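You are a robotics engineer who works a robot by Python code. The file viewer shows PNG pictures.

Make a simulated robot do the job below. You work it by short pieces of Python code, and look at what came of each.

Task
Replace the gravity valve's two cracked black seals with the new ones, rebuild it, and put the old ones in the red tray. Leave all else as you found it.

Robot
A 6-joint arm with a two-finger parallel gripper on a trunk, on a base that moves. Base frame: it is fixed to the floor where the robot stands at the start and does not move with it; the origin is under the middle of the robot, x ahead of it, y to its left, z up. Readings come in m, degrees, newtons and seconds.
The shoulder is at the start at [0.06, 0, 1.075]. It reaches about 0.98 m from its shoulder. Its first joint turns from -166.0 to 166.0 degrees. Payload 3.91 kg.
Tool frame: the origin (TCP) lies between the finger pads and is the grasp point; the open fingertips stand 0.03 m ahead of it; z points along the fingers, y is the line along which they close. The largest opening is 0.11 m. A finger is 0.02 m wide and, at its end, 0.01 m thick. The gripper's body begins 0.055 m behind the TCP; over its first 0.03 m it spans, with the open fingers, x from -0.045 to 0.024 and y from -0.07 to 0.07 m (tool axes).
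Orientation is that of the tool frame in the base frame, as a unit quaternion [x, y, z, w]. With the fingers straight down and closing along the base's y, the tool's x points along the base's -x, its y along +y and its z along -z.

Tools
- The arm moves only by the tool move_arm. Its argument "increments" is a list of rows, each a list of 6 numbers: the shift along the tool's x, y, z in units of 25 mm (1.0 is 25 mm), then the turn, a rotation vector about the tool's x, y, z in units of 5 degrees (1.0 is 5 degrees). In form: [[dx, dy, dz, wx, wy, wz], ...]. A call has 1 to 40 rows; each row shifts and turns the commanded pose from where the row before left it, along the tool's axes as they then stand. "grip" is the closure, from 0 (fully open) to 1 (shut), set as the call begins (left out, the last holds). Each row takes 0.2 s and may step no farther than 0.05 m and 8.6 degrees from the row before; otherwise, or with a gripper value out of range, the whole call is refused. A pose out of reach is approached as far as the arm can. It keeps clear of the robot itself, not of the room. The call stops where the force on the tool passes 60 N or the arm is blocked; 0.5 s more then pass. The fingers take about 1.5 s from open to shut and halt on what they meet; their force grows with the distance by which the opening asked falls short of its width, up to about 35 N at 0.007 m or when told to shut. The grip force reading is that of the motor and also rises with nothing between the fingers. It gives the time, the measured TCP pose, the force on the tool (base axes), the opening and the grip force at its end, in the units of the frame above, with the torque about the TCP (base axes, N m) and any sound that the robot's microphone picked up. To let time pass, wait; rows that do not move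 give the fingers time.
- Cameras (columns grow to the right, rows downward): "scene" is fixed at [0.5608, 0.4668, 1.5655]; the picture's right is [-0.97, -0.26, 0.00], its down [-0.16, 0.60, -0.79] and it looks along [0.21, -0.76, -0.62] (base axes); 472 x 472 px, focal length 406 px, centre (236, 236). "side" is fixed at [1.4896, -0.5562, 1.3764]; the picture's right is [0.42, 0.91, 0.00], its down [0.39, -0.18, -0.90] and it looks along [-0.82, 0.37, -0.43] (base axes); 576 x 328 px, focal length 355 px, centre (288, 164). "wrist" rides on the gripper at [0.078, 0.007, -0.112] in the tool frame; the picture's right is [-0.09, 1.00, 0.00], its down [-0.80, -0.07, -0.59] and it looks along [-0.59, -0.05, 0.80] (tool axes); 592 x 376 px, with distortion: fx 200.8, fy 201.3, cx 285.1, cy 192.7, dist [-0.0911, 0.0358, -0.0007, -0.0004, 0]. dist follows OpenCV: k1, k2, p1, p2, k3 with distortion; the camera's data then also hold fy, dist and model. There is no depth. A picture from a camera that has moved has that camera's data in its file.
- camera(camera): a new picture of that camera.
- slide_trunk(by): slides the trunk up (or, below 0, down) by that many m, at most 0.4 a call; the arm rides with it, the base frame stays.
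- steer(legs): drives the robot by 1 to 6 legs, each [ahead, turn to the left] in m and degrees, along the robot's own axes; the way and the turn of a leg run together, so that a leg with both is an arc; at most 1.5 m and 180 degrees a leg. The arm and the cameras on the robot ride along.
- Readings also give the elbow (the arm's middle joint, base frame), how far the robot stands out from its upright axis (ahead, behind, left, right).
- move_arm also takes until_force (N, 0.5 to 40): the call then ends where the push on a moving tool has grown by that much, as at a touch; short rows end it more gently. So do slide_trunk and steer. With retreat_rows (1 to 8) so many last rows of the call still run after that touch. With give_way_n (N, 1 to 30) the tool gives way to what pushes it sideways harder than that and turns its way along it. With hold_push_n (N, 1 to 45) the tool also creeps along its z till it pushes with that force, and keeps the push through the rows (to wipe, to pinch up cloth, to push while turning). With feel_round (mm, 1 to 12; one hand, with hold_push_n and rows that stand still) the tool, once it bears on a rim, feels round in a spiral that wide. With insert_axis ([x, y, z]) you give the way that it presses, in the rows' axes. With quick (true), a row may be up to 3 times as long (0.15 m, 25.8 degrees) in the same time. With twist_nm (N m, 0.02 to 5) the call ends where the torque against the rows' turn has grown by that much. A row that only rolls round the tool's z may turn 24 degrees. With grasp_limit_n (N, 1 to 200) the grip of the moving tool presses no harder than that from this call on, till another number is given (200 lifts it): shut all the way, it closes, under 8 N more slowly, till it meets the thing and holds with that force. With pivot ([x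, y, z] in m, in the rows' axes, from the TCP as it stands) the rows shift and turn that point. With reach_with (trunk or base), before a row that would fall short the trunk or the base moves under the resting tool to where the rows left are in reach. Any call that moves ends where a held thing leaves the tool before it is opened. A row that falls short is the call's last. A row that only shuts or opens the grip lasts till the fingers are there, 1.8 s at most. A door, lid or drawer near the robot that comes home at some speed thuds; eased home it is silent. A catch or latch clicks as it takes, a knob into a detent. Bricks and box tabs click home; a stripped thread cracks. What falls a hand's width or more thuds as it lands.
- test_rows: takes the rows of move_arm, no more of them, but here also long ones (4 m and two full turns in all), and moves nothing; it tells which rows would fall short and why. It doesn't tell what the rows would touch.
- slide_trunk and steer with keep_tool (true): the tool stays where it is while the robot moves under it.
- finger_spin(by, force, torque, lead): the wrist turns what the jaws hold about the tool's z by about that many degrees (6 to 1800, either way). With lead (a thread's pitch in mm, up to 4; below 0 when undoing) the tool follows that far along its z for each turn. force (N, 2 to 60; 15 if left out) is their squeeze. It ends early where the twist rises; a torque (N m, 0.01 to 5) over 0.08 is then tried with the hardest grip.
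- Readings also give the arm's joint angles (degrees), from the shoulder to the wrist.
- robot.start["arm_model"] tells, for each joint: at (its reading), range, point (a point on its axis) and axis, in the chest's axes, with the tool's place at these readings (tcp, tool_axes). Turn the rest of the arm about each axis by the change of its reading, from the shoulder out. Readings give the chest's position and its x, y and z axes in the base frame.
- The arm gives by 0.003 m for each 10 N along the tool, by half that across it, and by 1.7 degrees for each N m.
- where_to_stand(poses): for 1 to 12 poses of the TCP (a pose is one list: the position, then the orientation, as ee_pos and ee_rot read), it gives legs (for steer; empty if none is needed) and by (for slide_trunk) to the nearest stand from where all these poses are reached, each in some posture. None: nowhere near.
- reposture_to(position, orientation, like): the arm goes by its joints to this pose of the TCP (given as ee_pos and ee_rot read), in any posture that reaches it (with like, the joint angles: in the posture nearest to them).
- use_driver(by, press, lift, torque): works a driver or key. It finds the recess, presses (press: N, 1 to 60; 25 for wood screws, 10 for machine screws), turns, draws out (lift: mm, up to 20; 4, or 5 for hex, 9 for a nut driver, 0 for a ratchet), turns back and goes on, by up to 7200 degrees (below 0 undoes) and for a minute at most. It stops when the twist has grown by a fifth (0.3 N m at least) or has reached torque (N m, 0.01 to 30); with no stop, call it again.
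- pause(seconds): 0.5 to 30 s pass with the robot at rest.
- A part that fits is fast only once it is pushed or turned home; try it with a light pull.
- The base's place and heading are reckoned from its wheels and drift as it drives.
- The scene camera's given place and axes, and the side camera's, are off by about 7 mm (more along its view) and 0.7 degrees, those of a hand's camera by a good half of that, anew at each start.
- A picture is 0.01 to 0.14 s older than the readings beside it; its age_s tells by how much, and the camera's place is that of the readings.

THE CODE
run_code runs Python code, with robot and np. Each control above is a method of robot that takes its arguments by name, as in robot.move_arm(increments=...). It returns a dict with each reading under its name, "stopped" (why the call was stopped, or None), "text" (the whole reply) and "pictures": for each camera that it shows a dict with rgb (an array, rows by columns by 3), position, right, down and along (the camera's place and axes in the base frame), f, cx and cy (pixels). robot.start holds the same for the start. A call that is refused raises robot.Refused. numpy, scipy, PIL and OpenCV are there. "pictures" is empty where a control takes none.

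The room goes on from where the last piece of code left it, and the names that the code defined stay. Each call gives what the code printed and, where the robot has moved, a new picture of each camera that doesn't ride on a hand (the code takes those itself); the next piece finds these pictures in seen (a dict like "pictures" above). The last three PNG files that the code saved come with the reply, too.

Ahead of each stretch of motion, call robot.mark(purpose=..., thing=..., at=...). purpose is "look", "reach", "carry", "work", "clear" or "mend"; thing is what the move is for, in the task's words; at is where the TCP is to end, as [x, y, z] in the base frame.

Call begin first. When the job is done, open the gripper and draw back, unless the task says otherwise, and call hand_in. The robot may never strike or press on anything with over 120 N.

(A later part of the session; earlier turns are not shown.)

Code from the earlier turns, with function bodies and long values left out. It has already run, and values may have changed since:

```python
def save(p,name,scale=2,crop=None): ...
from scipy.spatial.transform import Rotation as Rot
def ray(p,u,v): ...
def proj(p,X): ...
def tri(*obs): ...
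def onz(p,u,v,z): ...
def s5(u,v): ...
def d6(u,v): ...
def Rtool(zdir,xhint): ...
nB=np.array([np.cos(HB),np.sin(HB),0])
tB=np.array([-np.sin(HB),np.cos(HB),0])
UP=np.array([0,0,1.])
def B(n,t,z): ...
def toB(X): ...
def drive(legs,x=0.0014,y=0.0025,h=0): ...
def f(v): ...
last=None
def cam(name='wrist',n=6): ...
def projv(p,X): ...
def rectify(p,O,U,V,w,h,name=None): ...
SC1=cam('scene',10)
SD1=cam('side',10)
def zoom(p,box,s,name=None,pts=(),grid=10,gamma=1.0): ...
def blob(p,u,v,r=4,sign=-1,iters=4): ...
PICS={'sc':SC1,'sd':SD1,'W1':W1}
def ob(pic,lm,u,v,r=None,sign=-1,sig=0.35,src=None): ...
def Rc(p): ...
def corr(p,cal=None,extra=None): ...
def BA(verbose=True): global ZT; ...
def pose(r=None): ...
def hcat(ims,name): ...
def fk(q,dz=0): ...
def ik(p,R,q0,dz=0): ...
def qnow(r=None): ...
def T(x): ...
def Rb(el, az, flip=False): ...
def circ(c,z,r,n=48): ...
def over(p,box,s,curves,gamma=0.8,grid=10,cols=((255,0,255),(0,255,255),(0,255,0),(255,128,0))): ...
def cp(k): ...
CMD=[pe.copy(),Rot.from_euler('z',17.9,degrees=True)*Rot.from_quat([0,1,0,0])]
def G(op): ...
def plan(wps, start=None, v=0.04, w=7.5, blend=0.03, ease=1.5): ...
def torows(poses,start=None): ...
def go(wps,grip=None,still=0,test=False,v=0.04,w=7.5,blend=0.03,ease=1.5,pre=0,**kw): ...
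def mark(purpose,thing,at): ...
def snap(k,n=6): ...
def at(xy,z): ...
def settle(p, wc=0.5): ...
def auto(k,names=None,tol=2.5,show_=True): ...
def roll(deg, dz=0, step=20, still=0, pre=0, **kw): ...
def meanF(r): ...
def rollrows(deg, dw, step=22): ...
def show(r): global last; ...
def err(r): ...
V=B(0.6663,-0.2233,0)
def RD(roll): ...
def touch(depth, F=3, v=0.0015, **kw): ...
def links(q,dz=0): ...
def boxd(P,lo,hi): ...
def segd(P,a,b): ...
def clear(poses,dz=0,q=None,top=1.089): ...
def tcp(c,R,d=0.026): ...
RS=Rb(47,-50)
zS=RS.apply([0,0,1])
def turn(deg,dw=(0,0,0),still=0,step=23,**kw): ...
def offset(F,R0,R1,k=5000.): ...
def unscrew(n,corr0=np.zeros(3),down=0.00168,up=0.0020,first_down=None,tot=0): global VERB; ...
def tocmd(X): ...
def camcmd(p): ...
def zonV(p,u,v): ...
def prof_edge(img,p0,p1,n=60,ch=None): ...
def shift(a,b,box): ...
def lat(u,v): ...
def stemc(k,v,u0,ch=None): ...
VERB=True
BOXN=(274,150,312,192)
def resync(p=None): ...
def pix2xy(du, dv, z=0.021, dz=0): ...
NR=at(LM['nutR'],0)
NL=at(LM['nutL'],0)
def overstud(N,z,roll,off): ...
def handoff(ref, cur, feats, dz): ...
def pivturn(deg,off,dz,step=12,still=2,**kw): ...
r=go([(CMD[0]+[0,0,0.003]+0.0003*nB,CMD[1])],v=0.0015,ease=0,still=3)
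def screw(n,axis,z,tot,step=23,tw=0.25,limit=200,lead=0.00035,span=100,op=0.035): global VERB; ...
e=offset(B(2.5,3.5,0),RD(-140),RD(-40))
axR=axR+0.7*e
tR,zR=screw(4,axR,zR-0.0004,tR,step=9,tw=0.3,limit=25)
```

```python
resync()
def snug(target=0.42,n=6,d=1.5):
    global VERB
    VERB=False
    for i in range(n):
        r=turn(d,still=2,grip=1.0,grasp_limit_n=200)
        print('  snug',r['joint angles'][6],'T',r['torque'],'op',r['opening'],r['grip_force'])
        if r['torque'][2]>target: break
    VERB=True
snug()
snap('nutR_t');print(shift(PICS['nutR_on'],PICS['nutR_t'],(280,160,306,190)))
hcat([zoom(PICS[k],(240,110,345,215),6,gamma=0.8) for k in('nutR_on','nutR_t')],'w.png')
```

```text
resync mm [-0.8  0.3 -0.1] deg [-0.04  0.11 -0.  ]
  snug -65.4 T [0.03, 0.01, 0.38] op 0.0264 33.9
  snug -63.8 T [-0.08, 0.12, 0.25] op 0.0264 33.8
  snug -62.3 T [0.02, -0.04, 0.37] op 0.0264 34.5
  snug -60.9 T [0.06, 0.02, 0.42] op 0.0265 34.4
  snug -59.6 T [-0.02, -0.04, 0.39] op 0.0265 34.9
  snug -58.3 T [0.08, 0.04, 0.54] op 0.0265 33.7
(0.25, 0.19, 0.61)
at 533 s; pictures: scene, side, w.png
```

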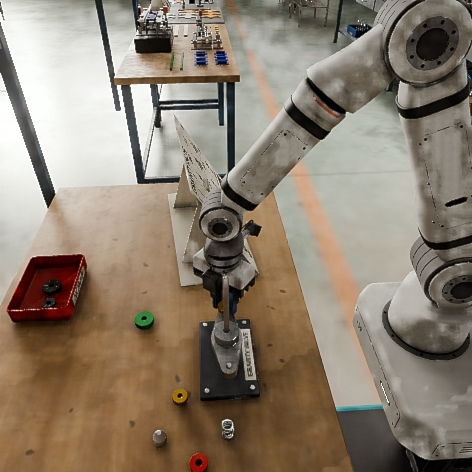

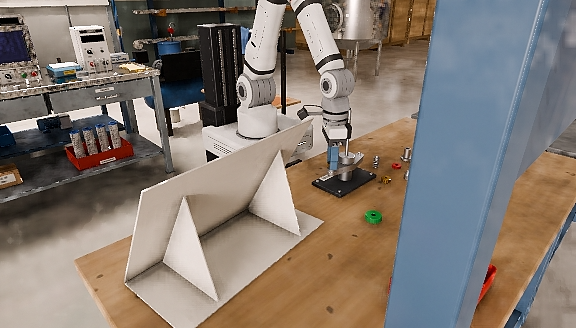

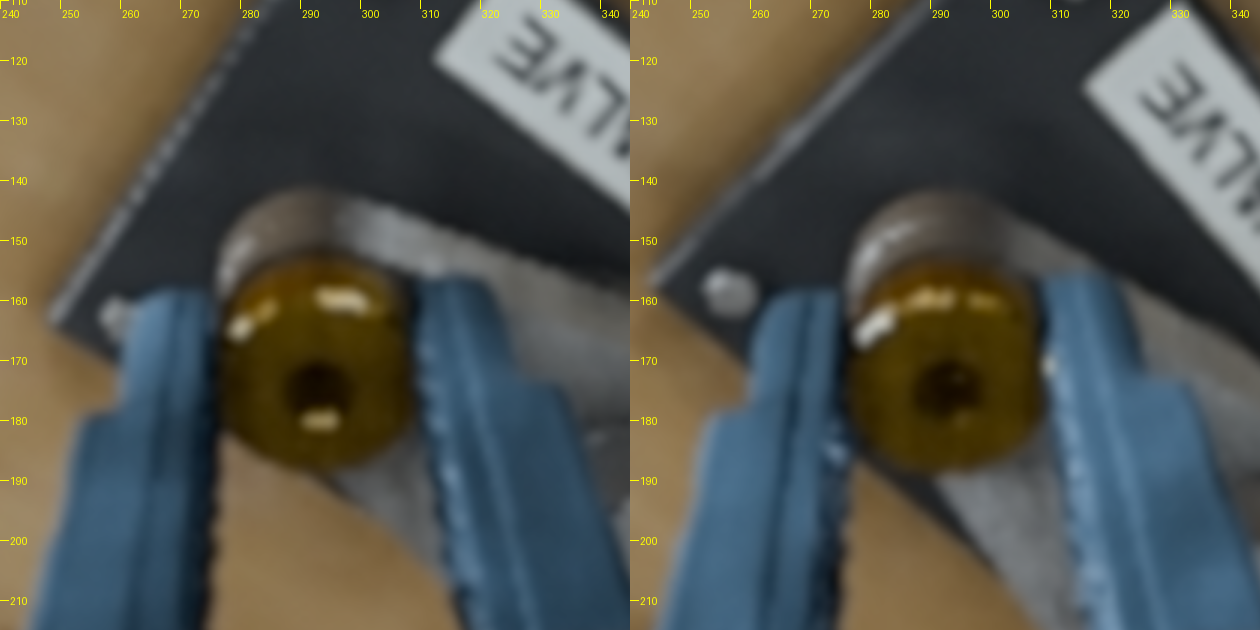

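```python
mark('clear','right thumb nut',at(NR,1.04))
VERB=False;go([],grip=G(0.037),still=1);VERB=True
gL=B(0.7563,-0.1393,0.8946)
mark('reach','left thumb nut',gL)
wp=[(at(NR,0.985)-0.003*tB,RD(-50),0.015),(at(NR,1.04)-0.012*tB,RD(-42)),(B(0.74,-0.29,1.065),RD(-25)),(B(0.76,-0.17,1.05),RD(30)),(at(gL,0.95),RD(60)),(at(gL,0.91),RD(60),0.02),(gL,RD(60),0.008)]
clear(plan(wp,blend=0.03))
go(wp,blend=0.03)
snap('nutL_pre')
print(shift(PICS['nutR_rel'],PICS['nutL_pre'],BOXN),shift(PICS['nutL_rel'],PICS['nutL_pre'],BOXN),blob(PICS['nutL_pre'],293,174,7,-1))
hcat([zoom(PICS[k],(260,135,325,200),7,gamma=0.8) for k in('nutR_rel','nutL_rel','nutL_pre')],'w.png')
```

```text
n 22 stem mm {'upper': 235, 'fore': 41, 'wrist': 21, 'body': 9, 'box': 17, 'cam': 59} sign 67 body ikerr 0 qmin [-12.  11. 106.  -0.  34. -58.] qmax [  8.  34. 127.  -0.  55.  71.] dq [ 2.  3.  6.  0.  6. 10.]
{'stopped': None, 'time_s': 538.2, 'ee_pos': [0.7619, 0.1101, 0.8957], 'ee_rot': [0.349, 0.937, -0.002, 0.001], 'wrist_force': [-0.2, -0.3, 0.0], 'torque': [0.01, 0.03, 0.0], 'opening': 0.0373, 'grip_force': 0.0, 'joint angles': [-11.6, 34.2, 0.0, 111.4, -0.3, 34.3, 70.8]}
  >> ["joints allow a turn about the tool's z of: [100.0, -240.0]"]
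   cmd B [ 0.7563 -0.1393  0.8946] read-cmd B mm [ 0.7 -0.7  1.1] deg [-0.25  0.06  0.44] fk-cmd [ 0.6 -0.4  0.7] trunk [-0.5, 0.11] F B [-0.3 -0.2  0. ]
(-0.14, 0.58, 0.74) (0.51, 1.12, 0.83) (293.53630641014286, 174.76019593935638, 58.05555555555556)
at 538 s; pictures: scene, side, w.png
```

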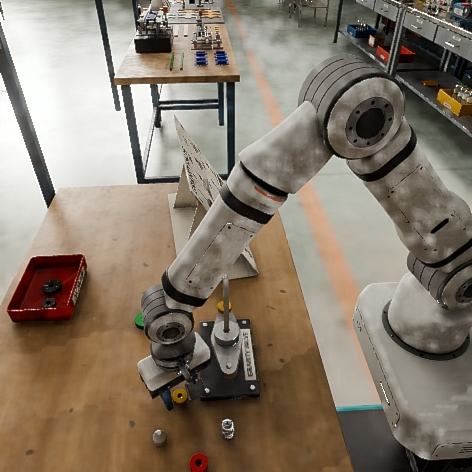

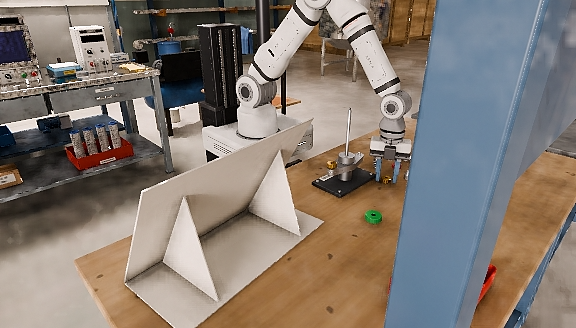

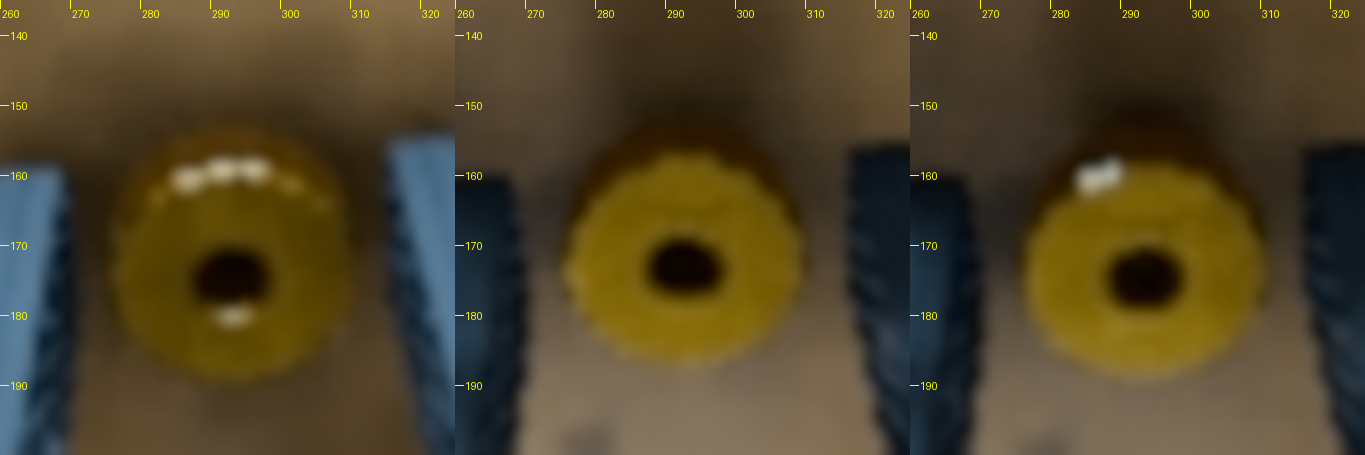

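```python
print('state',last['time_s'],last['ee_pos'],toB(CMD[0]))
CMD[0]=CMD[0]+B(0.0005,-0.0004,0.0007);CMD[1]=Rot.from_rotvec(np.radians(-0.12*nB+0.35*UP))*CMD[1]
r=go([],grip=1.0,still=2,grasp_limit_n=18)
snap('nutL_g');print(blob(PICS['nutL_g'],293,174,7,-1))
offL=np.array([-0.0005,0,0])
mark('carry','left thumb nut (onto its stud)',at(NL,0.968))
wp=[(at(CMD[0],0.985),RD(60),0.025),(at(NL,0.995)+B(0.012,0.022,0),RD(60)),(overstud(NL,0.988,40,offL),RD(40),0.02),(overstud(NL,0.976,40,offL),RD(40),0.008)]
clear(plan(wp,blend=0.02))
go(wp,blend=0.02)
snap('nutL_over');settle(PICS['nutL_over'])
print('in hand',shift(PICS['nutL_free'],PICS['nutL_over'],(278,156,308,190)),blob(PICS['nutL_over'],293,174,7,-1))
fe=[((274,130,312,148),0.9707-0.925),((314,144,340,166),0.9707-0.873),((225,135,268,158),0.9707-0.925)]
print(handoff(PICS['nutL_free'],PICS['nutL_over'],fe,PICS['nutL_over']['tool'][0][2]-0.9707))
hcat([zoom(PICS[k],(240,110,345,215),4.5,gamma=0.8) for k in('nutL_free','nutL_over','nutL_up')],'w.png')
```

```text
state 538.2 [0.7619, 0.1101, 0.8957] [ 0.7563 -0.1393  0.8946]
{'stopped': None, 'time_s': 539.4, 'ee_pos': [0.7617, 0.1114, 0.8962], 'ee_rot': [0.349, 0.937, -0.002, 0.001], 'wrist_force': [-0.4, -0.4, 0.3], 'torque': [-0.01, 0.05, -0.02], 'opening': 0.0267, 'grip_force': 17.0, 'joint angles': [-11.7, 34.2, 0.0, 111.3, -0.3, 34.5, 70.9]}
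  >> ['mean force: [0.13, -0.03, 0.59]', "joints allow a turn about the tool's z of: [100.0, -240.0]"]
   cmd B [ 0.7568 -0.1397  0.8953] read-cmd B mm [0.4 1.  0.9] deg [-0.13  0.06  0.09] fk-cmd [0.1 0.9 0.4] trunk [-0.5, 0.11] F B [-0.5 -0.3  0.3]
(292.9828499289884, 174.45035190153067, 50.138888888888886)
  n 11 stem mm {'upper': 239, 'fore': 49, 'wrist': 24, 'body': 12, 'box': 23, 'cam': 68} sign 217 body ikerr 0 qmin [-13.  15. 110.  -0.  36.  51.] qmax [-11.  33. 126.  -0.  45.  73.] dq [1. 5. 6. 0. 3. 8.]
{'stopped': None, 'time_s': 541.9, 'ee_pos': [0.6805, 0.065, 0.976], 'ee_rot': [0.186, 0.982, -0.001, -0.001], 'wrist_force': [-0.7, -0.3, -1.0], 'torque': [0.01, -0.01, 0.03], 'opening': 0.0267, 'grip_force': 16.0, 'joint angles': [-11.5, 15.9, 0.0, 126.1, 0.1, 38.1, 50.9]}
  >> ["joints allow a turn about the tool's z of: [120.0, -220.0]"]
   cmd B [ 0.6658 -0.1582  0.976 ] read-cmd B mm [-0.4  1.6  0. ] deg [-0.04  0.16 -0.15] fk-cmd [-0.7  1.  -0.3] trunk [-0.5, 0.11] F B [-0.8 -0.1 -1. ]
   cam-cmd mm [-1.1  0.8  0.3] [-0.04  0.06 -0.16]
in hand (-0.64, -0.59, 0.68) (292.40982766571597, 173.95752275871493, 40.44444444444445)
[([0.6, -0.9], 0.91), ([0.5, -0.6], 0.76), ([1.5, 0.0], 0.95)]
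at 542 s; pictures: scene, side, w.png
```

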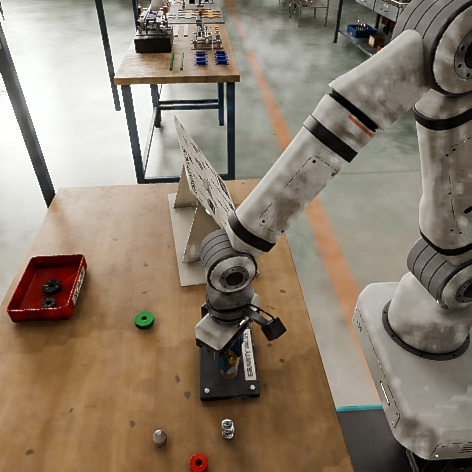

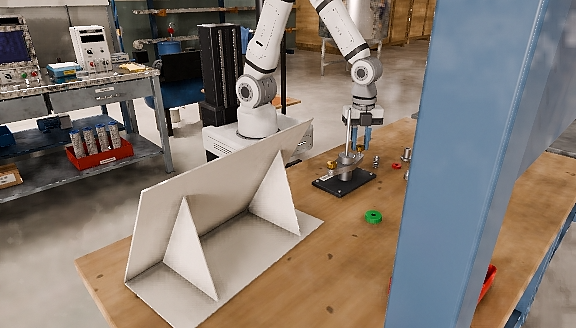

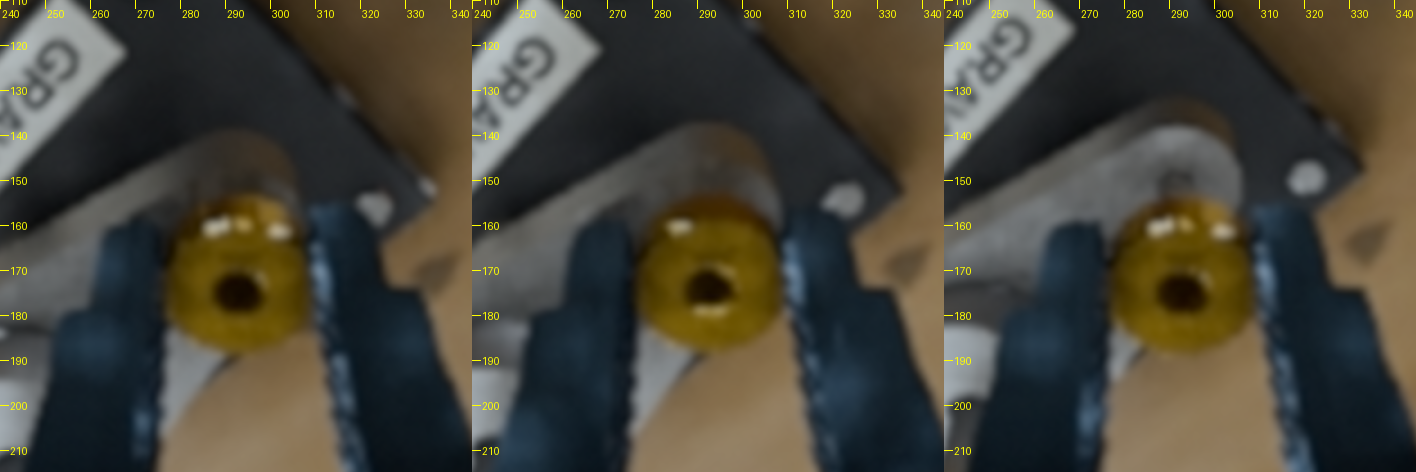

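```python
go([(CMD[0]+RD(40).apply([-0.0012,0.0002,0])-[0,0,0.001],RD(40))])
r=touch(0.012,F=3.5,v=0.001)
mark('work','left thumb nut (screw on)',at(NL,0.962))
r=turn(100,(0,0,-0.0017),step=10,still=2,twist_nm=0.3);F1=meanF(r);print(toB(F1))
if not r['stopped']:
    r=go([(CMD[0]+[0,0,0.003],CMD[1])],v=0.0015,ease=0,still=3);F2=meanF(r);print(toB(F2),'offset',toB(offset((F1+F2)/2,RD(40),RD(140)))*1000)
snap('nutL_1');hcat([zoom(PICS[k],(240,110,345,215),6,gamma=0.8) for k in('nutL_on','nutL_1')],'w.png')
```

```text
{'stopped': None, 'time_s': 542.4, 'ee_pos': [0.6828, 0.0642, 0.975], 'ee_rot': [0.186, 0.982, 0.0, -0.001], 'wrist_force': [0.9, 0.1, -1.7], 'torque': [0.01, 0.0, 0.03], 'opening': 0.0267, 'grip_force': 16.8, 'joint angles': [-11.3, 16.1, 0.0, 126.0, 0.1, 37.9, 50.7]}
  >> ["joints allow a turn about the tool's z of: [120.0, -220.0]"]
   cmd B [ 0.6668 -0.1588  0.975 ] read-cmd B mm [0.5 0.7 0. ] deg [ 0.06  0.1  -0.15] fk-cmd [-0.3  0.4 -0.3] trunk [-0.5, 0.11] F B [ 0.9 -0.2 -1.7]
{'stopped': "stopped in row 8: the force on the tool changed by as much as was asked; the commanded pose now lies on the row's line, as far along as the tool got", 'time_s': 544.6, 'ee_pos': [0.6809, 0.0639, 0.9684], 'ee_rot': [0.186, 0.982, -0.001, -0.001], 'wrist_force': [-2.2, 0.1, 0.6], 'torque': [-0.04, 0.04, 0.02], 'opening': 0.0267, 'grip_force': 17.1, 'joint angles': [-11.3, 16.8, 0.0, 126.2, 0.1, 37.1, 50.8]}
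  >> ["joints allow a turn about the tool's z of: [120.0, -220.0]", "stopped in row 8: the force on the tool changed by as much as was asked; the commanded pose now lies on the row's line, as far along as the tool got"]
   cmd B [ 0.6668 -0.1588  0.963 ] read-cmd B mm [-1.4  1.1  5.4] deg [-0.04  0.16 -0.15] fk-cmd [-0.4  0.4  6. ] trunk [-0.5, 0.11] F B [-2.1  0.8  0.6]
   !! STOPPED: CMD reset to reading
   touch at z 0.9687
{'stopped': None, 'time_s': 547.2, 'ee_pos': [0.681, 0.0638, 0.9681], 'ee_rot': [0.872, 0.489, 0.0, -0.003], 'wrist_force': [-0.1, -0.4, 5.5], 'torque': [-0.01, 0.02, 0.07], 'opening': 0.0267, 'grip_force': 16.8, 'joint angles': [-11.2, 16.8, 0.0, 126.3, 0.4, 36.8, 150.4]}
  >> ['mean force: [-0.12, -0.55, 5.68]', "joints allow a turn about the tool's z of: [20.0, -320.0]"]
   cmd B [ 0.6668 -0.1588  0.967 ] read-cmd B mm [-1.3  0.9  1.1] deg [ 0.34  0.06 -0.13] fk-cmd [-0.2  0.3  1.5] trunk [-0.5, 0.11] F B [-0.2 -0.3  5.5]
[-0.29   -0.4825  5.68  ]
{'stopped': None, 'time_s': 548.5, 'ee_pos': [0.6811, 0.0639, 0.9681], 'ee_rot': [0.872, 0.49, -0.001, -0.002], 'wrist_force': [-1.2, -0.6, -3.1], 'torque': [-0.01, -0.01, 0.0], 'opening': 0.0267, 'grip_force': 16.5, 'joint angles': [-11.2, 16.8, 0.0, 126.4, 0.3, 36.8, 150.4]}
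  >> ['mean force: [-0.84, -0.15, -2.56]', "joints allow a turn about the tool's z of: [20.0, -320.0]"]
   cmd B [ 0.6668 -0.1588  0.97  ] read-cmd B mm [-1.2  1.  -1.9] deg [ 0.2   0.15 -0.03] fk-cmd [-0.9 -0.1 -2. ] trunk [-0.5, 0.11] F B [-1.3 -0.2 -3.1]
[-0.8437  0.1272 -2.56  ] offset [-0.0716 -0.0005 -0.    ]
at 549 s; pictures: scene, side, w.png
```

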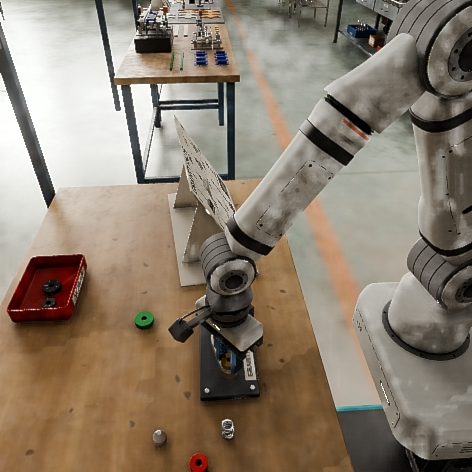

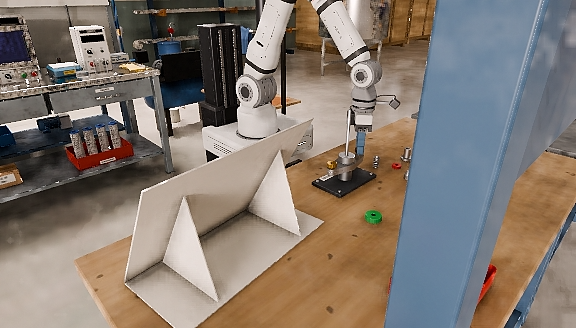

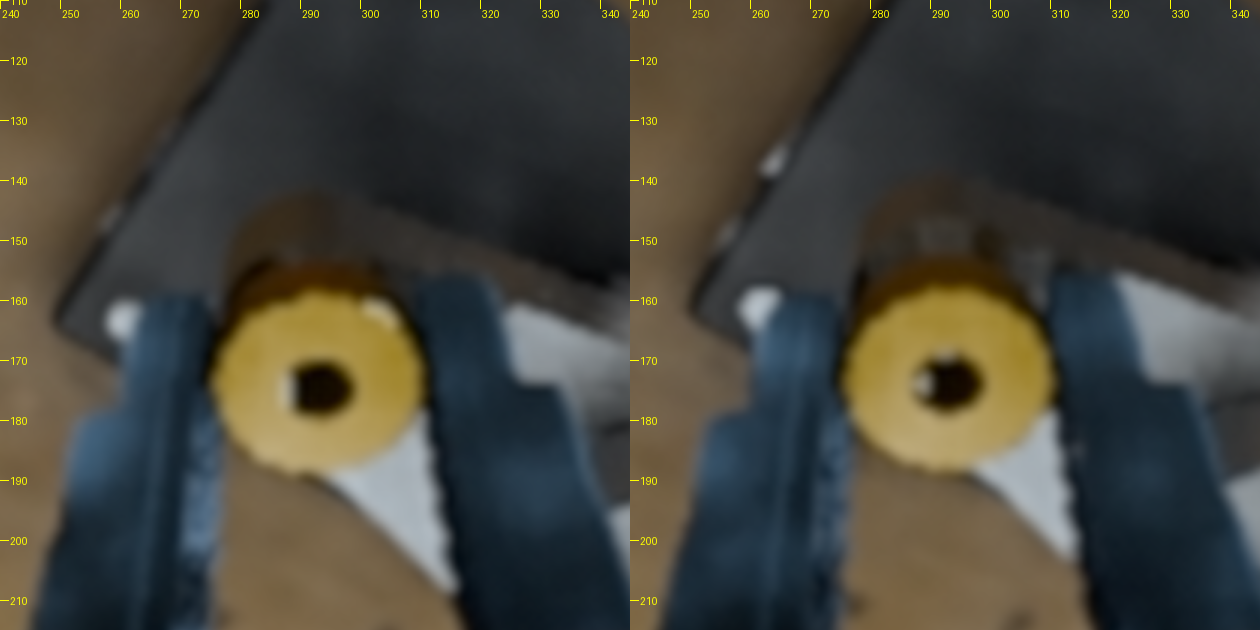

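```python
axL=at(CMD[0],0)
tL,zL=screw(12,axL,0.9672,100)
if not last['stopped']: tL,zL=screw(3,axL,zL,tL,step=9,tw=0.3,limit=25)
print(tL,last['stopped'])
```

```text
200 t 553.2 F [-1.1  1.3 -0.1] Tz -0.05 z 0.9654 cmd [ 0.6668 -0.1588  0.9668] op 0.0269
300 t 558.4 F [-0.9  0.6 -0.2] Tz 0.04 z 0.9653 cmd [ 0.6668 -0.1588  0.9665] op 0.027
400 t 563.4 F [-1.1  1.   1.1] Tz 0.03 z 0.9659 cmd [ 0.6668 -0.1588  0.9662] op 0.0261
500 t 568.0 F [-0.9 -0.3 -0.1] Tz 0.03 z 0.9665 cmd [ 0.6668 -0.1588  0.9658] op 0.0268
600 t 572.7 F [-0.4  0.3 -0.1] Tz 0.04 z 0.9642 cmd [ 0.6668 -0.1588  0.9655] op 0.0268
700 t 577.4 F [-0.8 -0.1  1.6] Tz 0.06 z 0.9652 cmd [ 0.6668 -0.1588  0.9651] op 0.0262
800 t 582.2 F [-1.4 -0.5  1.2] Tz -0.01 z 0.9639 cmd [ 0.6668 -0.1588  0.9648] op 0.0269
900 t 586.8 F [-0.2  0.3  0.3] Tz 0.0 z 0.9634 cmd [ 0.6668 -0.1588  0.9644] op 0.0266
1000 t 592.6 F [-2.1 -1.2 -4.2] Tz -0.01 z 0.9631 cmd [ 0.6668 -0.1588  0.9641] op 0.0263
1100 t 598.9 F [-3.8 -0.3  1. ] Tz 0.05 z 0.9631 cmd [ 0.6668 -0.1588  0.9637] op 0.0269
1200 t 603.6 F [-0.6 -0.5  2.7] Tz 0.04 z 0.9629 cmd [ 0.6668 -0.1588  0.9634] op 0.0264
1300 t 608.5 F [-3.   1.2 -0.2] Tz -0.01 z 0.9623 cmd [ 0.6668 -0.1588  0.963 ] op 0.0262
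1400 t 615.1 F [-1.8  0.3  0.3] Tz 0.07 z 0.9624 cmd [ 0.6668 -0.1588  0.9627] op 0.027
{'stopped': 'stopped in row 12: the torque grew by the amount asked; the commanded pose is now the measured one', 'time_s': 621.9, 'ee_pos': [0.6819, 0.0635, 0.9617], 'ee_rot': [0.774, 0.633, -0.001, 0.0], 'wrist_force': [-0.8, 1.1, 0.9], 'torque': [0.01, 0.01, -0.1], 'opening': 0.0266, 'grip_force': 20.1, 'joint angles': [-11.3, 17.6, 0.0, 126.6, 0.1, 35.9, 130.6]}
  >> ["joints allow a turn about the tool's z of: [40.0, -300.0]", 'stopped in row 12: the torque grew by the amount asked; the commanded pose is now the measured one']
   !! turned only 80.1
   cmd B [ 0.6668 -0.1588  0.9624] read-cmd B mm [-0.6  0.4 -0.7] deg [-0.04  0.11 -0.  ] fk-cmd [-1.   0.2 -0.9] trunk [-0.5, 0.11] F B [-0.4  1.3  0.9]
1480 t 621.9 F [-0.4  1.3  0.9] Tz -0.1 z 0.9617 cmd [ 0.6668 -0.1588  0.9624] op 0.0266
1480.145348425183 stopped in row 12: the torque grew by the amount asked; the commanded pose is now the measured one
at 622 s; pictures: scene, side
```

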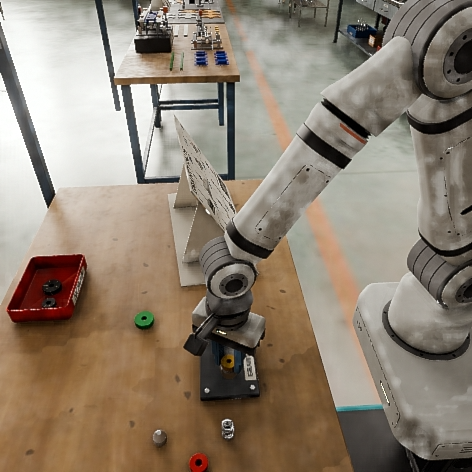

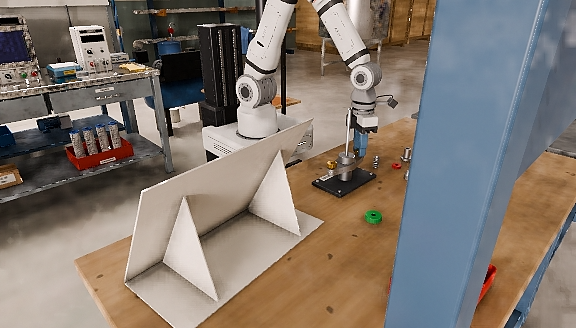

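```python
resync()
r=turn(9,step=2.5,still=2,grip=1.0,grasp_limit_n=200);print('torque',r['torque'])
mark('clear','left thumb nut',at(NL,0.99))
VERB=False;go([],grip=G(0.036),still=1);VERB=True
RS2=Rot.from_rotvec(np.radians(0.3*UP+0.12*tB-0.12*nB))*RS
gS=B(0.6654,-0.0590,0.8950)
mark('reach','spring',gS)
wp=[(at(NL,0.985)+0.006*tB,CMD[1],0.015),(B(0.66,-0.085,1.0),RD(120)),(gS-0.04*zS+[0,0,0.012],RS2),(gS-0.02*zS+[0,0,0.002],RS2,0.015),(gS,RS2,0.008)]
clear(plan(wp,blend=0.025))
go(wp,blend=0.025)
snap('spr_pre');settle(PICS['spr_pre'])
BOXS=[(280,144,305,170),(280,168,307,196)]
print([shift(PICS['spring_bench'],PICS['spr_pre'],b) for b in BOXS],'bg',shift(PICS['spring_bench'],PICS['spr_pre'],(352,135,385,165)))
hcat([zoom(PICS[k],(255,130,330,210),8,gamma=0.7) for k in('spring_bench','spr_pre')],'w.png')
```

```text
resync mm [-0.8  0.3 -0.8] deg [-0.04  0.11 -0.  ]
{'stopped': None, 'time_s': 623.3, 'ee_pos': [0.6819, 0.0636, 0.9617], 'ee_rot': [0.817, 0.577, -0.001, 0.0], 'wrist_force': [-1.3, 0.2, 0.1], 'torque': [0.06, 0.04, 0.56], 'opening': 0.0265, 'grip_force': 34.6, 'joint angles': [-11.3, 17.6, 0.0, 126.6, 0.0, 35.9, 138.8]}
  >> ['mean force: [0.14, -0.55, 0.88]', "joints allow a turn about the tool's z of: [30.0, -310.0]"]
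   cmd B [ 0.6661 -0.1586  0.9616] read-cmd B mm [0.2 0.2 0.1] deg [0.01 0.   0.91] fk-cmd [-0.2 -0.3 -0.1] trunk [-0.5, 0.11] F B [-1.2  0.6  0.1]
torque [0.06, 0.04, 0.56]
  n 20 stem mm {'upper': 274, 'fore': 48, 'wrist': 22, 'body': 21, 'box': 16, 'cam': 75} sign 216 body ikerr 0 qmin [-46.  15. 122. -69.  37. 140.] qmax [-12.  35. 126.  -0.  50. 153.] dq [5. 2. 2. 6. 2. 2.]
{'stopped': None, 'time_s': 628.6, 'ee_pos': [0.6474, 0.1582, 0.8951], 'ee_rot': [0.247, 0.897, -0.097, 0.353], 'wrist_force': [0.1, -0.5, -0.4], 'torque': [-0.01, -0.02, -0.01], 'opening': 0.0364, 'grip_force': 0.1, 'joint angles': [-43.2, 34.6, 0.0, 126.3, -68.9, 46.9, 153.4]}
  >> ["joints allow a turn about the tool's z of: [20.0, -320.0]"]
   cmd B [ 0.6654 -0.059   0.895 ] read-cmd B mm [-1.5  1.3  0.1] deg [ 0.17 -0.11  0.22] fk-cmd [0.3 0.  0.2] trunk [-0.5, 0.11] F B [-0.1 -0.5 -0.4]
   cam-cmd mm [-0.2 -0.   0.7] [ 0.02 -0.04  0.03]
[(-0.15, -0.71, 0.79), (-0.26, -0.95, 0.81)] bg (-0.35, -0.84, 0.96)
at 629 s; pictures: scene, side, w.png
```

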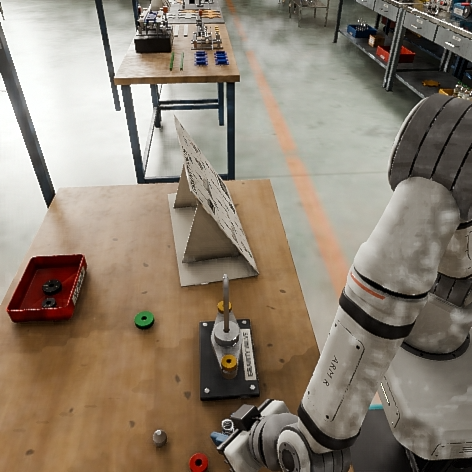

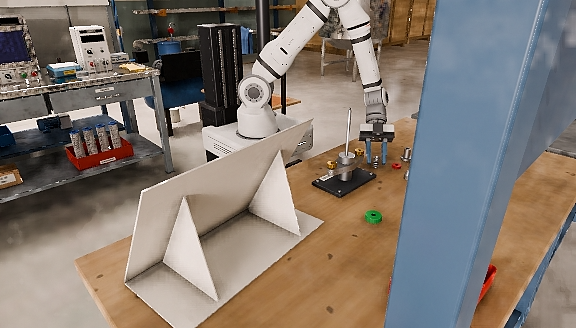

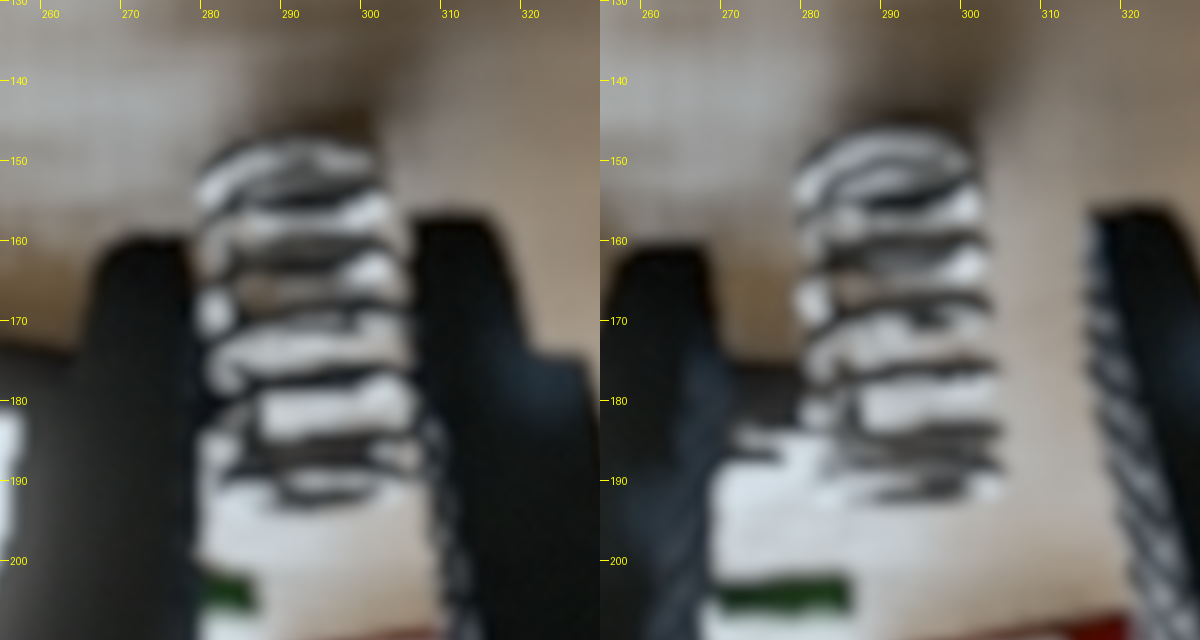

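```python
r=go([],grip=1.0,still=2,grasp_limit_n=10)
tops=B(0.6580,-0.2129,1.1376)
mark('carry','spring (onto the stem)',at(tops,0.983))
wp=[(gS+[0,0,0.04],RS2,0.015),(at(gS,1.155),RS2),(tops+[0,0,0.018],RS2),(tops,RS2,0.012)]
go(wp,blend=0.05)
snap('spr_up2');settle(PICS['spr_up2']);SD2=cam('side',10)
print('in hand',[shift(PICS['spring_up'],PICS['spr_up2'],b) for b in BOXS],'stem',shift(PICS['spring_up'],PICS['spr_up2'],(278,112,300,141)))
for k in('spring_up','spr_up2'): print(k,[(np.round(stemc(k,v,u),2).tolist(),lat(stemc(k,v,u)[0],v)) for v,u in[(100,287.5),(118,289)]])
hcat([zoom(PICS[k],(260,110,325,210),7,gamma=0.7) for k in('spring_up','spr_up2')]+[zoom(SD2,(335,85,365,125),15)],'w.png')
```

```text
{'stopped': None, 'time_s': 630.6, 'ee_pos': [0.6505, 0.1573, 0.8957], 'ee_rot': [0.247, 0.897, -0.098, 0.353], 'wrist_force': [-0.4, -0.4, 0.4], 'torque': [-0.02, -0.02, -0.02], 'opening': 0.0195, 'grip_force': 9.7, 'joint angles': [-43.2, 34.5, 0.0, 126.3, -68.8, 46.9, 153.3]}
  >> ['mean force: [-0.14, 0.07, 0.43]', "joints allow a turn about the tool's z of: [20.0, -320.0]"]
   cmd B [ 0.6654 -0.059   0.895 ] read-cmd B mm [ 1.2 -0.6  0.7] deg [ 0.08 -0.05  0.18] fk-cmd [0.3 0.1 0.8] trunk [-0.5, 0.11] F B [-0.5 -0.3  0.4]
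{'stopped': 'stopped in row 8: the held thing left the tool; the commanded pose is now the measured one', 'time_s': 632.6, 'ee_pos': [0.6502, 0.159, 1.0537], 'ee_rot': [0.244, 0.898, -0.1, 0.351], 'wrist_force': [-0.1, 0.9, 0.1], 'torque': [0.01, -0.01, 0.02], 'opening': 0.0058, 'grip_force': 0.0, 'joint angles': [-43.3, 14.9, 0.0, 122.9, -53.0, 58.4, 127.4]}
  >> ["joints allow a turn about the tool's z of: [40.0, -300.0]", 'heard: thud', 'stopped in row 8: the held thing left the tool; the commanded pose is now the measured one']
   cmd B [ 0.658  -0.2129  1.1376] read-cmd B mm [  8.9 155.  -83.9] deg [-0.06  0.35  0.41] fk-cmd [  7.5 154.9 -84.4] trunk [-0.5, 0.11] F B [0.2 0.9 0.1]
   !! STOPPED: CMD reset to reading
   cam-cmd mm [-0.5 -0.1 -1.1] [-0.2   0.36  0.29]
in hand [('far', np.int64(-6), np.int64(-2)), ('far', np.int64(-6), np.int64(3))] stem ('far', np.int64(6), np.int64(1))
spring_up [([288.23, 11.33], np.float64(0.49)), ([289.28, 11.22], np.float64(0.31))]
spr_up2 [([285.06, 8.37], np.float64(-2.24)), ([287.94, 14.95], np.float64(-0.83))]
at 633 s; pictures: scene, side, w.png
```

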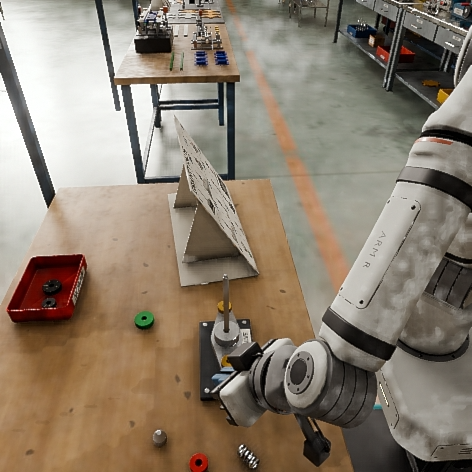

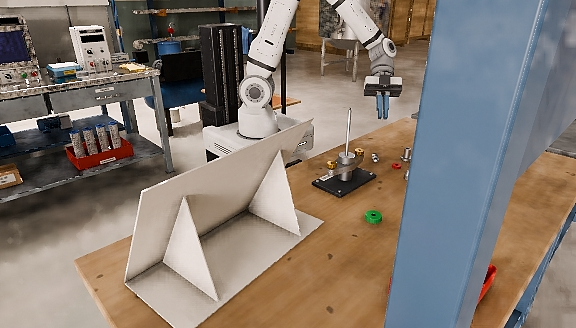

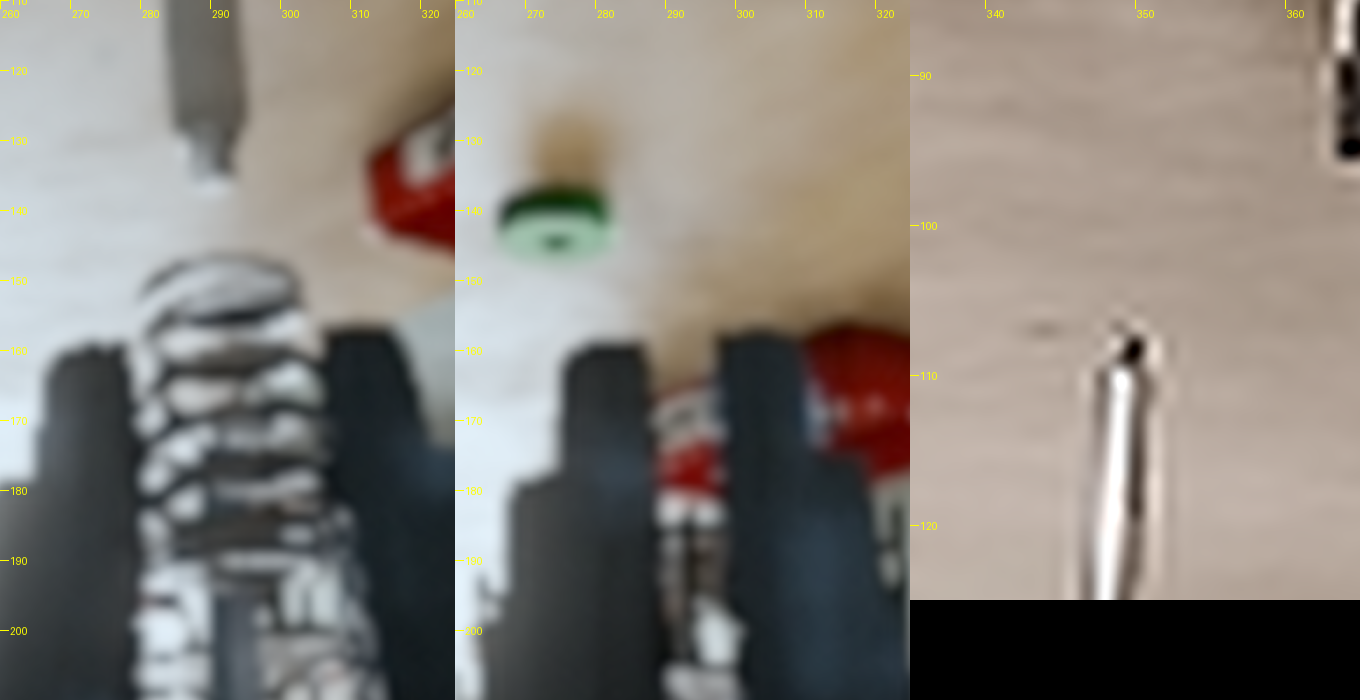

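```python
print(last['text'])
resync(PICS['spr_up2'])
SCm=cam('scene',10);SDm=cam('side',10);snap('M0');settle(PICS['M0'])
hcat([zoom(SCm,(140,400,290,472),6,gamma=0.8),zoom(SDm,(355,135,415,180),9)],'s.png')
zoom(PICS['M0'],(100,0,500,220),3.6,'w.png',grid=20,gamma=0.8)
```

```text
time_s: 632.6
ee_pos: [0.6502, 0.159, 1.0537]
ee_rot: [0.244, 0.898, -0.1, 0.351]
wrist_force: [-0.1, 0.9, 0.1]
torque: [0.01, -0.01, 0.02]
opening: 0.0058
grip_force: 0.0
joint angles: [-43.3, 14.9, 0.0, 122.9, -53.0, 58.4, 127.4]
elbow: [0.3981, -0.0143, 1.4516]
joints allow a turn about the tool's z of: [40.0, -300.0]
trunk travel left (down, up): [-0.5, 0.11]
robot x, y, heading: [0.2721, -0.153, 17.9]
stands out: [0.485, 0.26, 0.341, 0.263]
chest position: [0.2737, -0.1519, 1.075]
chest axes: [[0.9508, 0.3098, -0.0011], [-0.3098, 0.9508, -0.0006], [0.0009, 0.0009, 1.0]]
heard: thud
stopped in row 8: the held thing left the tool; the commanded pose is now the measured one
   resync mm [-0.6 -0.1 -0.5] deg [-0.13  0.36  0.35]
   cam-cmd mm [ 0.1 -0.  -0.6] [-0.07  0.   -0.06]
at 633 s; pictures: s.png, w.png
```

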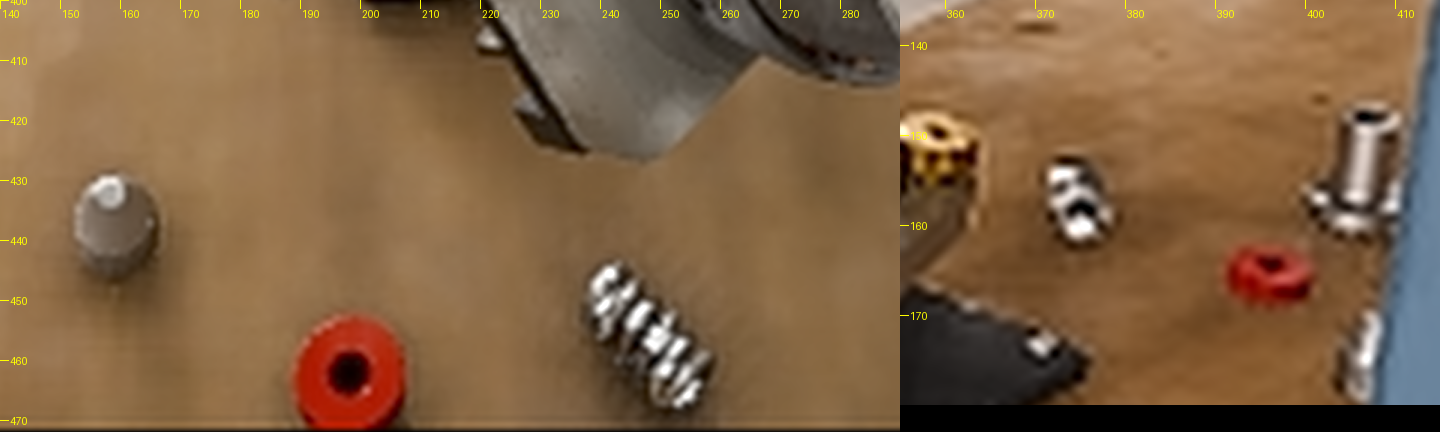

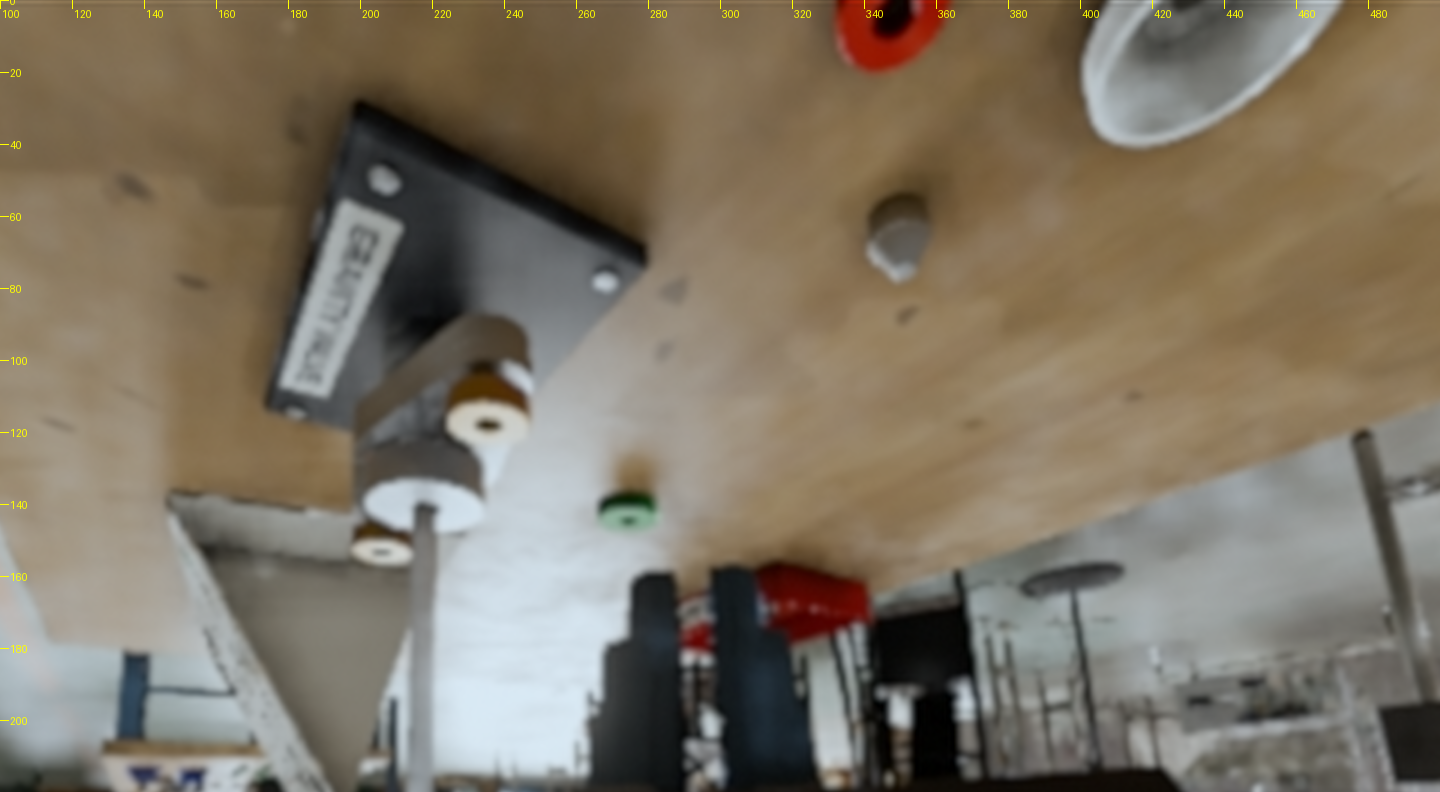

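```python
sc=corr(SC1);sd=corr(SD1)
Ea=onz(sc,240.6,447,0.869);Eb=onz(sc,254.4,464,0.869);print(toB(Ea),toB(Eb),np.linalg.norm(Ea-Eb))
print('side',toB(onz(sd,375.2,159,0.869)),toB(onz(sd,373.8,155,0.869)))
Cs=(Ea+Eb)/2;dS=toB(Eb-Ea);azS=np.degrees(np.arctan2(dS[1],dS[0]));print(toB(Cs),azS)
for el,az in[(45,azS),(50,azS),(55,azS),(60,azS),(45,azS-180),(60,azS-180)]:
    Rp=Rb(el,az,True);p=tcp(at(Cs,0.876),Rp,0.02)
    for q0 in([-20,20,110,30,70,60.],[-20,20,110,-60,50,-20.]):
        q,e=ik(p,Rp,np.array(q0));print(el,round(az),q,e)
        if e<1: clear([(p,Rp)],q=q)
for el,az in[(45,-50),(40,-55),(35,-55),(30,-60)]:
    R=Rb(el,az);print(el,az);clear([(tcp(at(V,z),R,0.012),R) for z in(1.13,1.05,0.965)],q=np.array([-22,-9,130,-51,52,97.]))
```

```text
[ 0.654  -0.0435  0.869 ] [ 0.6344 -0.0155  0.869 ] 0.03416865110398572
side [ 0.654  -0.0411  0.869 ] [ 0.6321 -0.0169  0.869 ]
[ 0.6442 -0.0295  0.869 ] 125.11920979330647
45 125 [-10.  40. 116.  48.  59.  25.] 0.0
  n 1 stem mm {'upper': 205, 'fore': 11, 'wrist': 47, 'body': 54, 'box': 76, 'cam': 90} sign 216 fore ikerr 0 qmin [-10.  40. 116.  48.  59.  25.] qmax [-10.  40. 116.  48.  59.  25.] dq 
45 125 [-10.  40. 116.  48.  59.  25.] 0.0
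  n 1 stem mm {'upper': 205, 'fore': 11, 'wrist': 47, 'body': 54, 'box': 76, 'cam': 90} sign 216 fore ikerr 0 qmin [-10.  40. 116.  48.  59.  25.] qmax [-10.  40. 116.  48.  59.  25.] dq 
50 125 [-11.  38. 117.  46.  55.  28.] 0.0
  n 1 stem mm {'upper': 216, 'fore': 17, 'wrist': 50, 'body': 61, 'box': 79, 'cam': 100} sign 224 fore ikerr 0 qmin [-11.  38. 117.  46.  55.  28.] qmax [-11.  38. 117.  46.  55.  28.] dq 
50 125 [-11.  38. 117.  46.  55.  28.] 0.0
  n 1 stem mm {'upper': 216, 'fore': 17, 'wrist': 50, 'body': 61, 'box': 79, 'cam': 100} sign 224 fore ikerr 0 qmin [-11.  38. 117.  46.  55.  28.] qmax [-11.  38. 117.  46.  55.  28.] dq 
55 125 [-13.  36. 118.  44.  50.  32.] 0.0
  n 1 stem mm {'upper': 227, 'fore': 30, 'wrist': 55, 'body': 69, 'box': 83, 'cam': 110} sign 239 fore ikerr 0 qmin [-13.  36. 118.  44.  50.  32.] qmax [-13.  36. 118.  44.  50.  32.] dq 
55 125 [-13.  36. 118.  44.  50.  32.] 0.0
  n 1 stem mm {'upper': 227, 'fore': 30, 'wrist': 55, 'body': 69, 'box': 83, 'cam': 110} sign 239 fore ikerr 0 qmin [-13.  36. 118.  44.  50.  32.] qmax [-13.  36. 118.  44.  50.  32.] dq 
60 125 [-15.  34. 120.  41.  46.  35.] 0.0
  n 1 stem mm {'upper': 237, 'fore': 40, 'wrist': 63, 'body': 77, 'box': 88, 'cam': 122} sign 253 fore ikerr 0 qmin [-15.  34. 120.  41.  46.  35.] qmax [-15.  34. 120.  41.  46.  35.] dq 
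60 125 [-15.  34. 120.  41.  46.  35.] 0.0
  n 1 stem mm {'upper': 237, 'fore': 40, 'wrist': 63, 'body': 77, 'box': 88, 'cam': 122} sign 253 fore ikerr 0 qmin [-15.  34. 120.  41.  46.  35.] qmax [-15.  34. 120.  41.  46.  35.] dq 
45 -55 [-50.  38. 122. -59.  53. -25.] 0.0
  n 1 stem mm {'upper': 281, 'fore': 266, 'wrist': 253, 'body': 202, 'box': 249, 'cam': 183} sign 372 upper ikerr 0 qmin [-50.  38. 122. -59.  53. -25.] qmax [-50.  38. 122. -59.  53. -25.] dq 
45 -55 [-50.  38. 122. -59.  53. -25.] 0.0
  n 1 stem mm {'upper': 281, 'fore': 266, 'wrist': 253, 'body': 202, 'box': 249, 'cam': 183} sign 372 upper ikerr 0 qmin [-50.  38. 122. -59.  53. -25.] qmax [-50.  38. 122. -59.  53. -25.] dq 
60 -55 [-44.  32. 124. -50.  40. -38.] 0.0
  n 1 stem mm {'upper': 282, 'fore': 227, 'wrist': 222, 'body': 183, 'box': 237, 'cam': 144} sign 367 cam ikerr 0 qmin [-44.  32. 124. -50.  40. -38.] qmax [-44.  32. 124. -50.  40. -38.] dq 
60 -55 [-44.  32. 124. -50.  40. -38.] 0.0
  n 1 stem mm {'upper': 282, 'fore': 227, 'wrist': 222, 'body': 183, 'box': 237, 'cam': 144} sign 367 cam ikerr 0 qmin [-44.  32. 124. -50.  40. -38.] qmax [-44.  32. 124. -50.  40. -38.] dq 
45 -50
  n 3 stem mm {'upper': 300, 'fore': 95, 'wrist': 61, 'body': 24, 'box': 13, 'cam': 94} sign 211 body ikerr 0 qmin [-24.  -4. 132. -84.  43. 109.] qmax [-24.  17. 141. -57.  54. 148.] dq [ 0. 13.  6. 16.  7. 22.]
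40 -55
  n 3 stem mm {'upper': 294, 'fore': 103, 'wrist': 70, 'body': 29, 'box': 20, 'cam': 99} sign 223 body ikerr 0 qmin [-26.  -2. 131. -82.  50. 118.] qmax [-26.  20. 140. -61.  60. 153.] dq [ 0. 13.  6. 12.  6. 19.]
35 -55
  n 3 stem mm {'upper': 289, 'fore': 113, 'wrist': 78, 'body': 35, 'box': 27, 'cam': 102} sign 227 body ikerr 0 qmin [-28.  -1. 133. -85.  55. 124.] qmax [-28.  22. 140. -66.  62. 158.] dq [ 0. 13.  5. 11.  4. 18.]
30 -60
  n 3 stem mm {'upper': 280, 'fore': 124, 'wrist': 85, 'body': 40, 'box': 33, 'cam': 105} sign 239 body ikerr 0 qmin [-30.   3. 132. -81.  61. 131.] qmax [-30.  26. 138. -68.  69. 161.] dq [ 0. 13.  4.  7.  5. 16.]
at 633 s; pictures: none, as the robot has not moved
```

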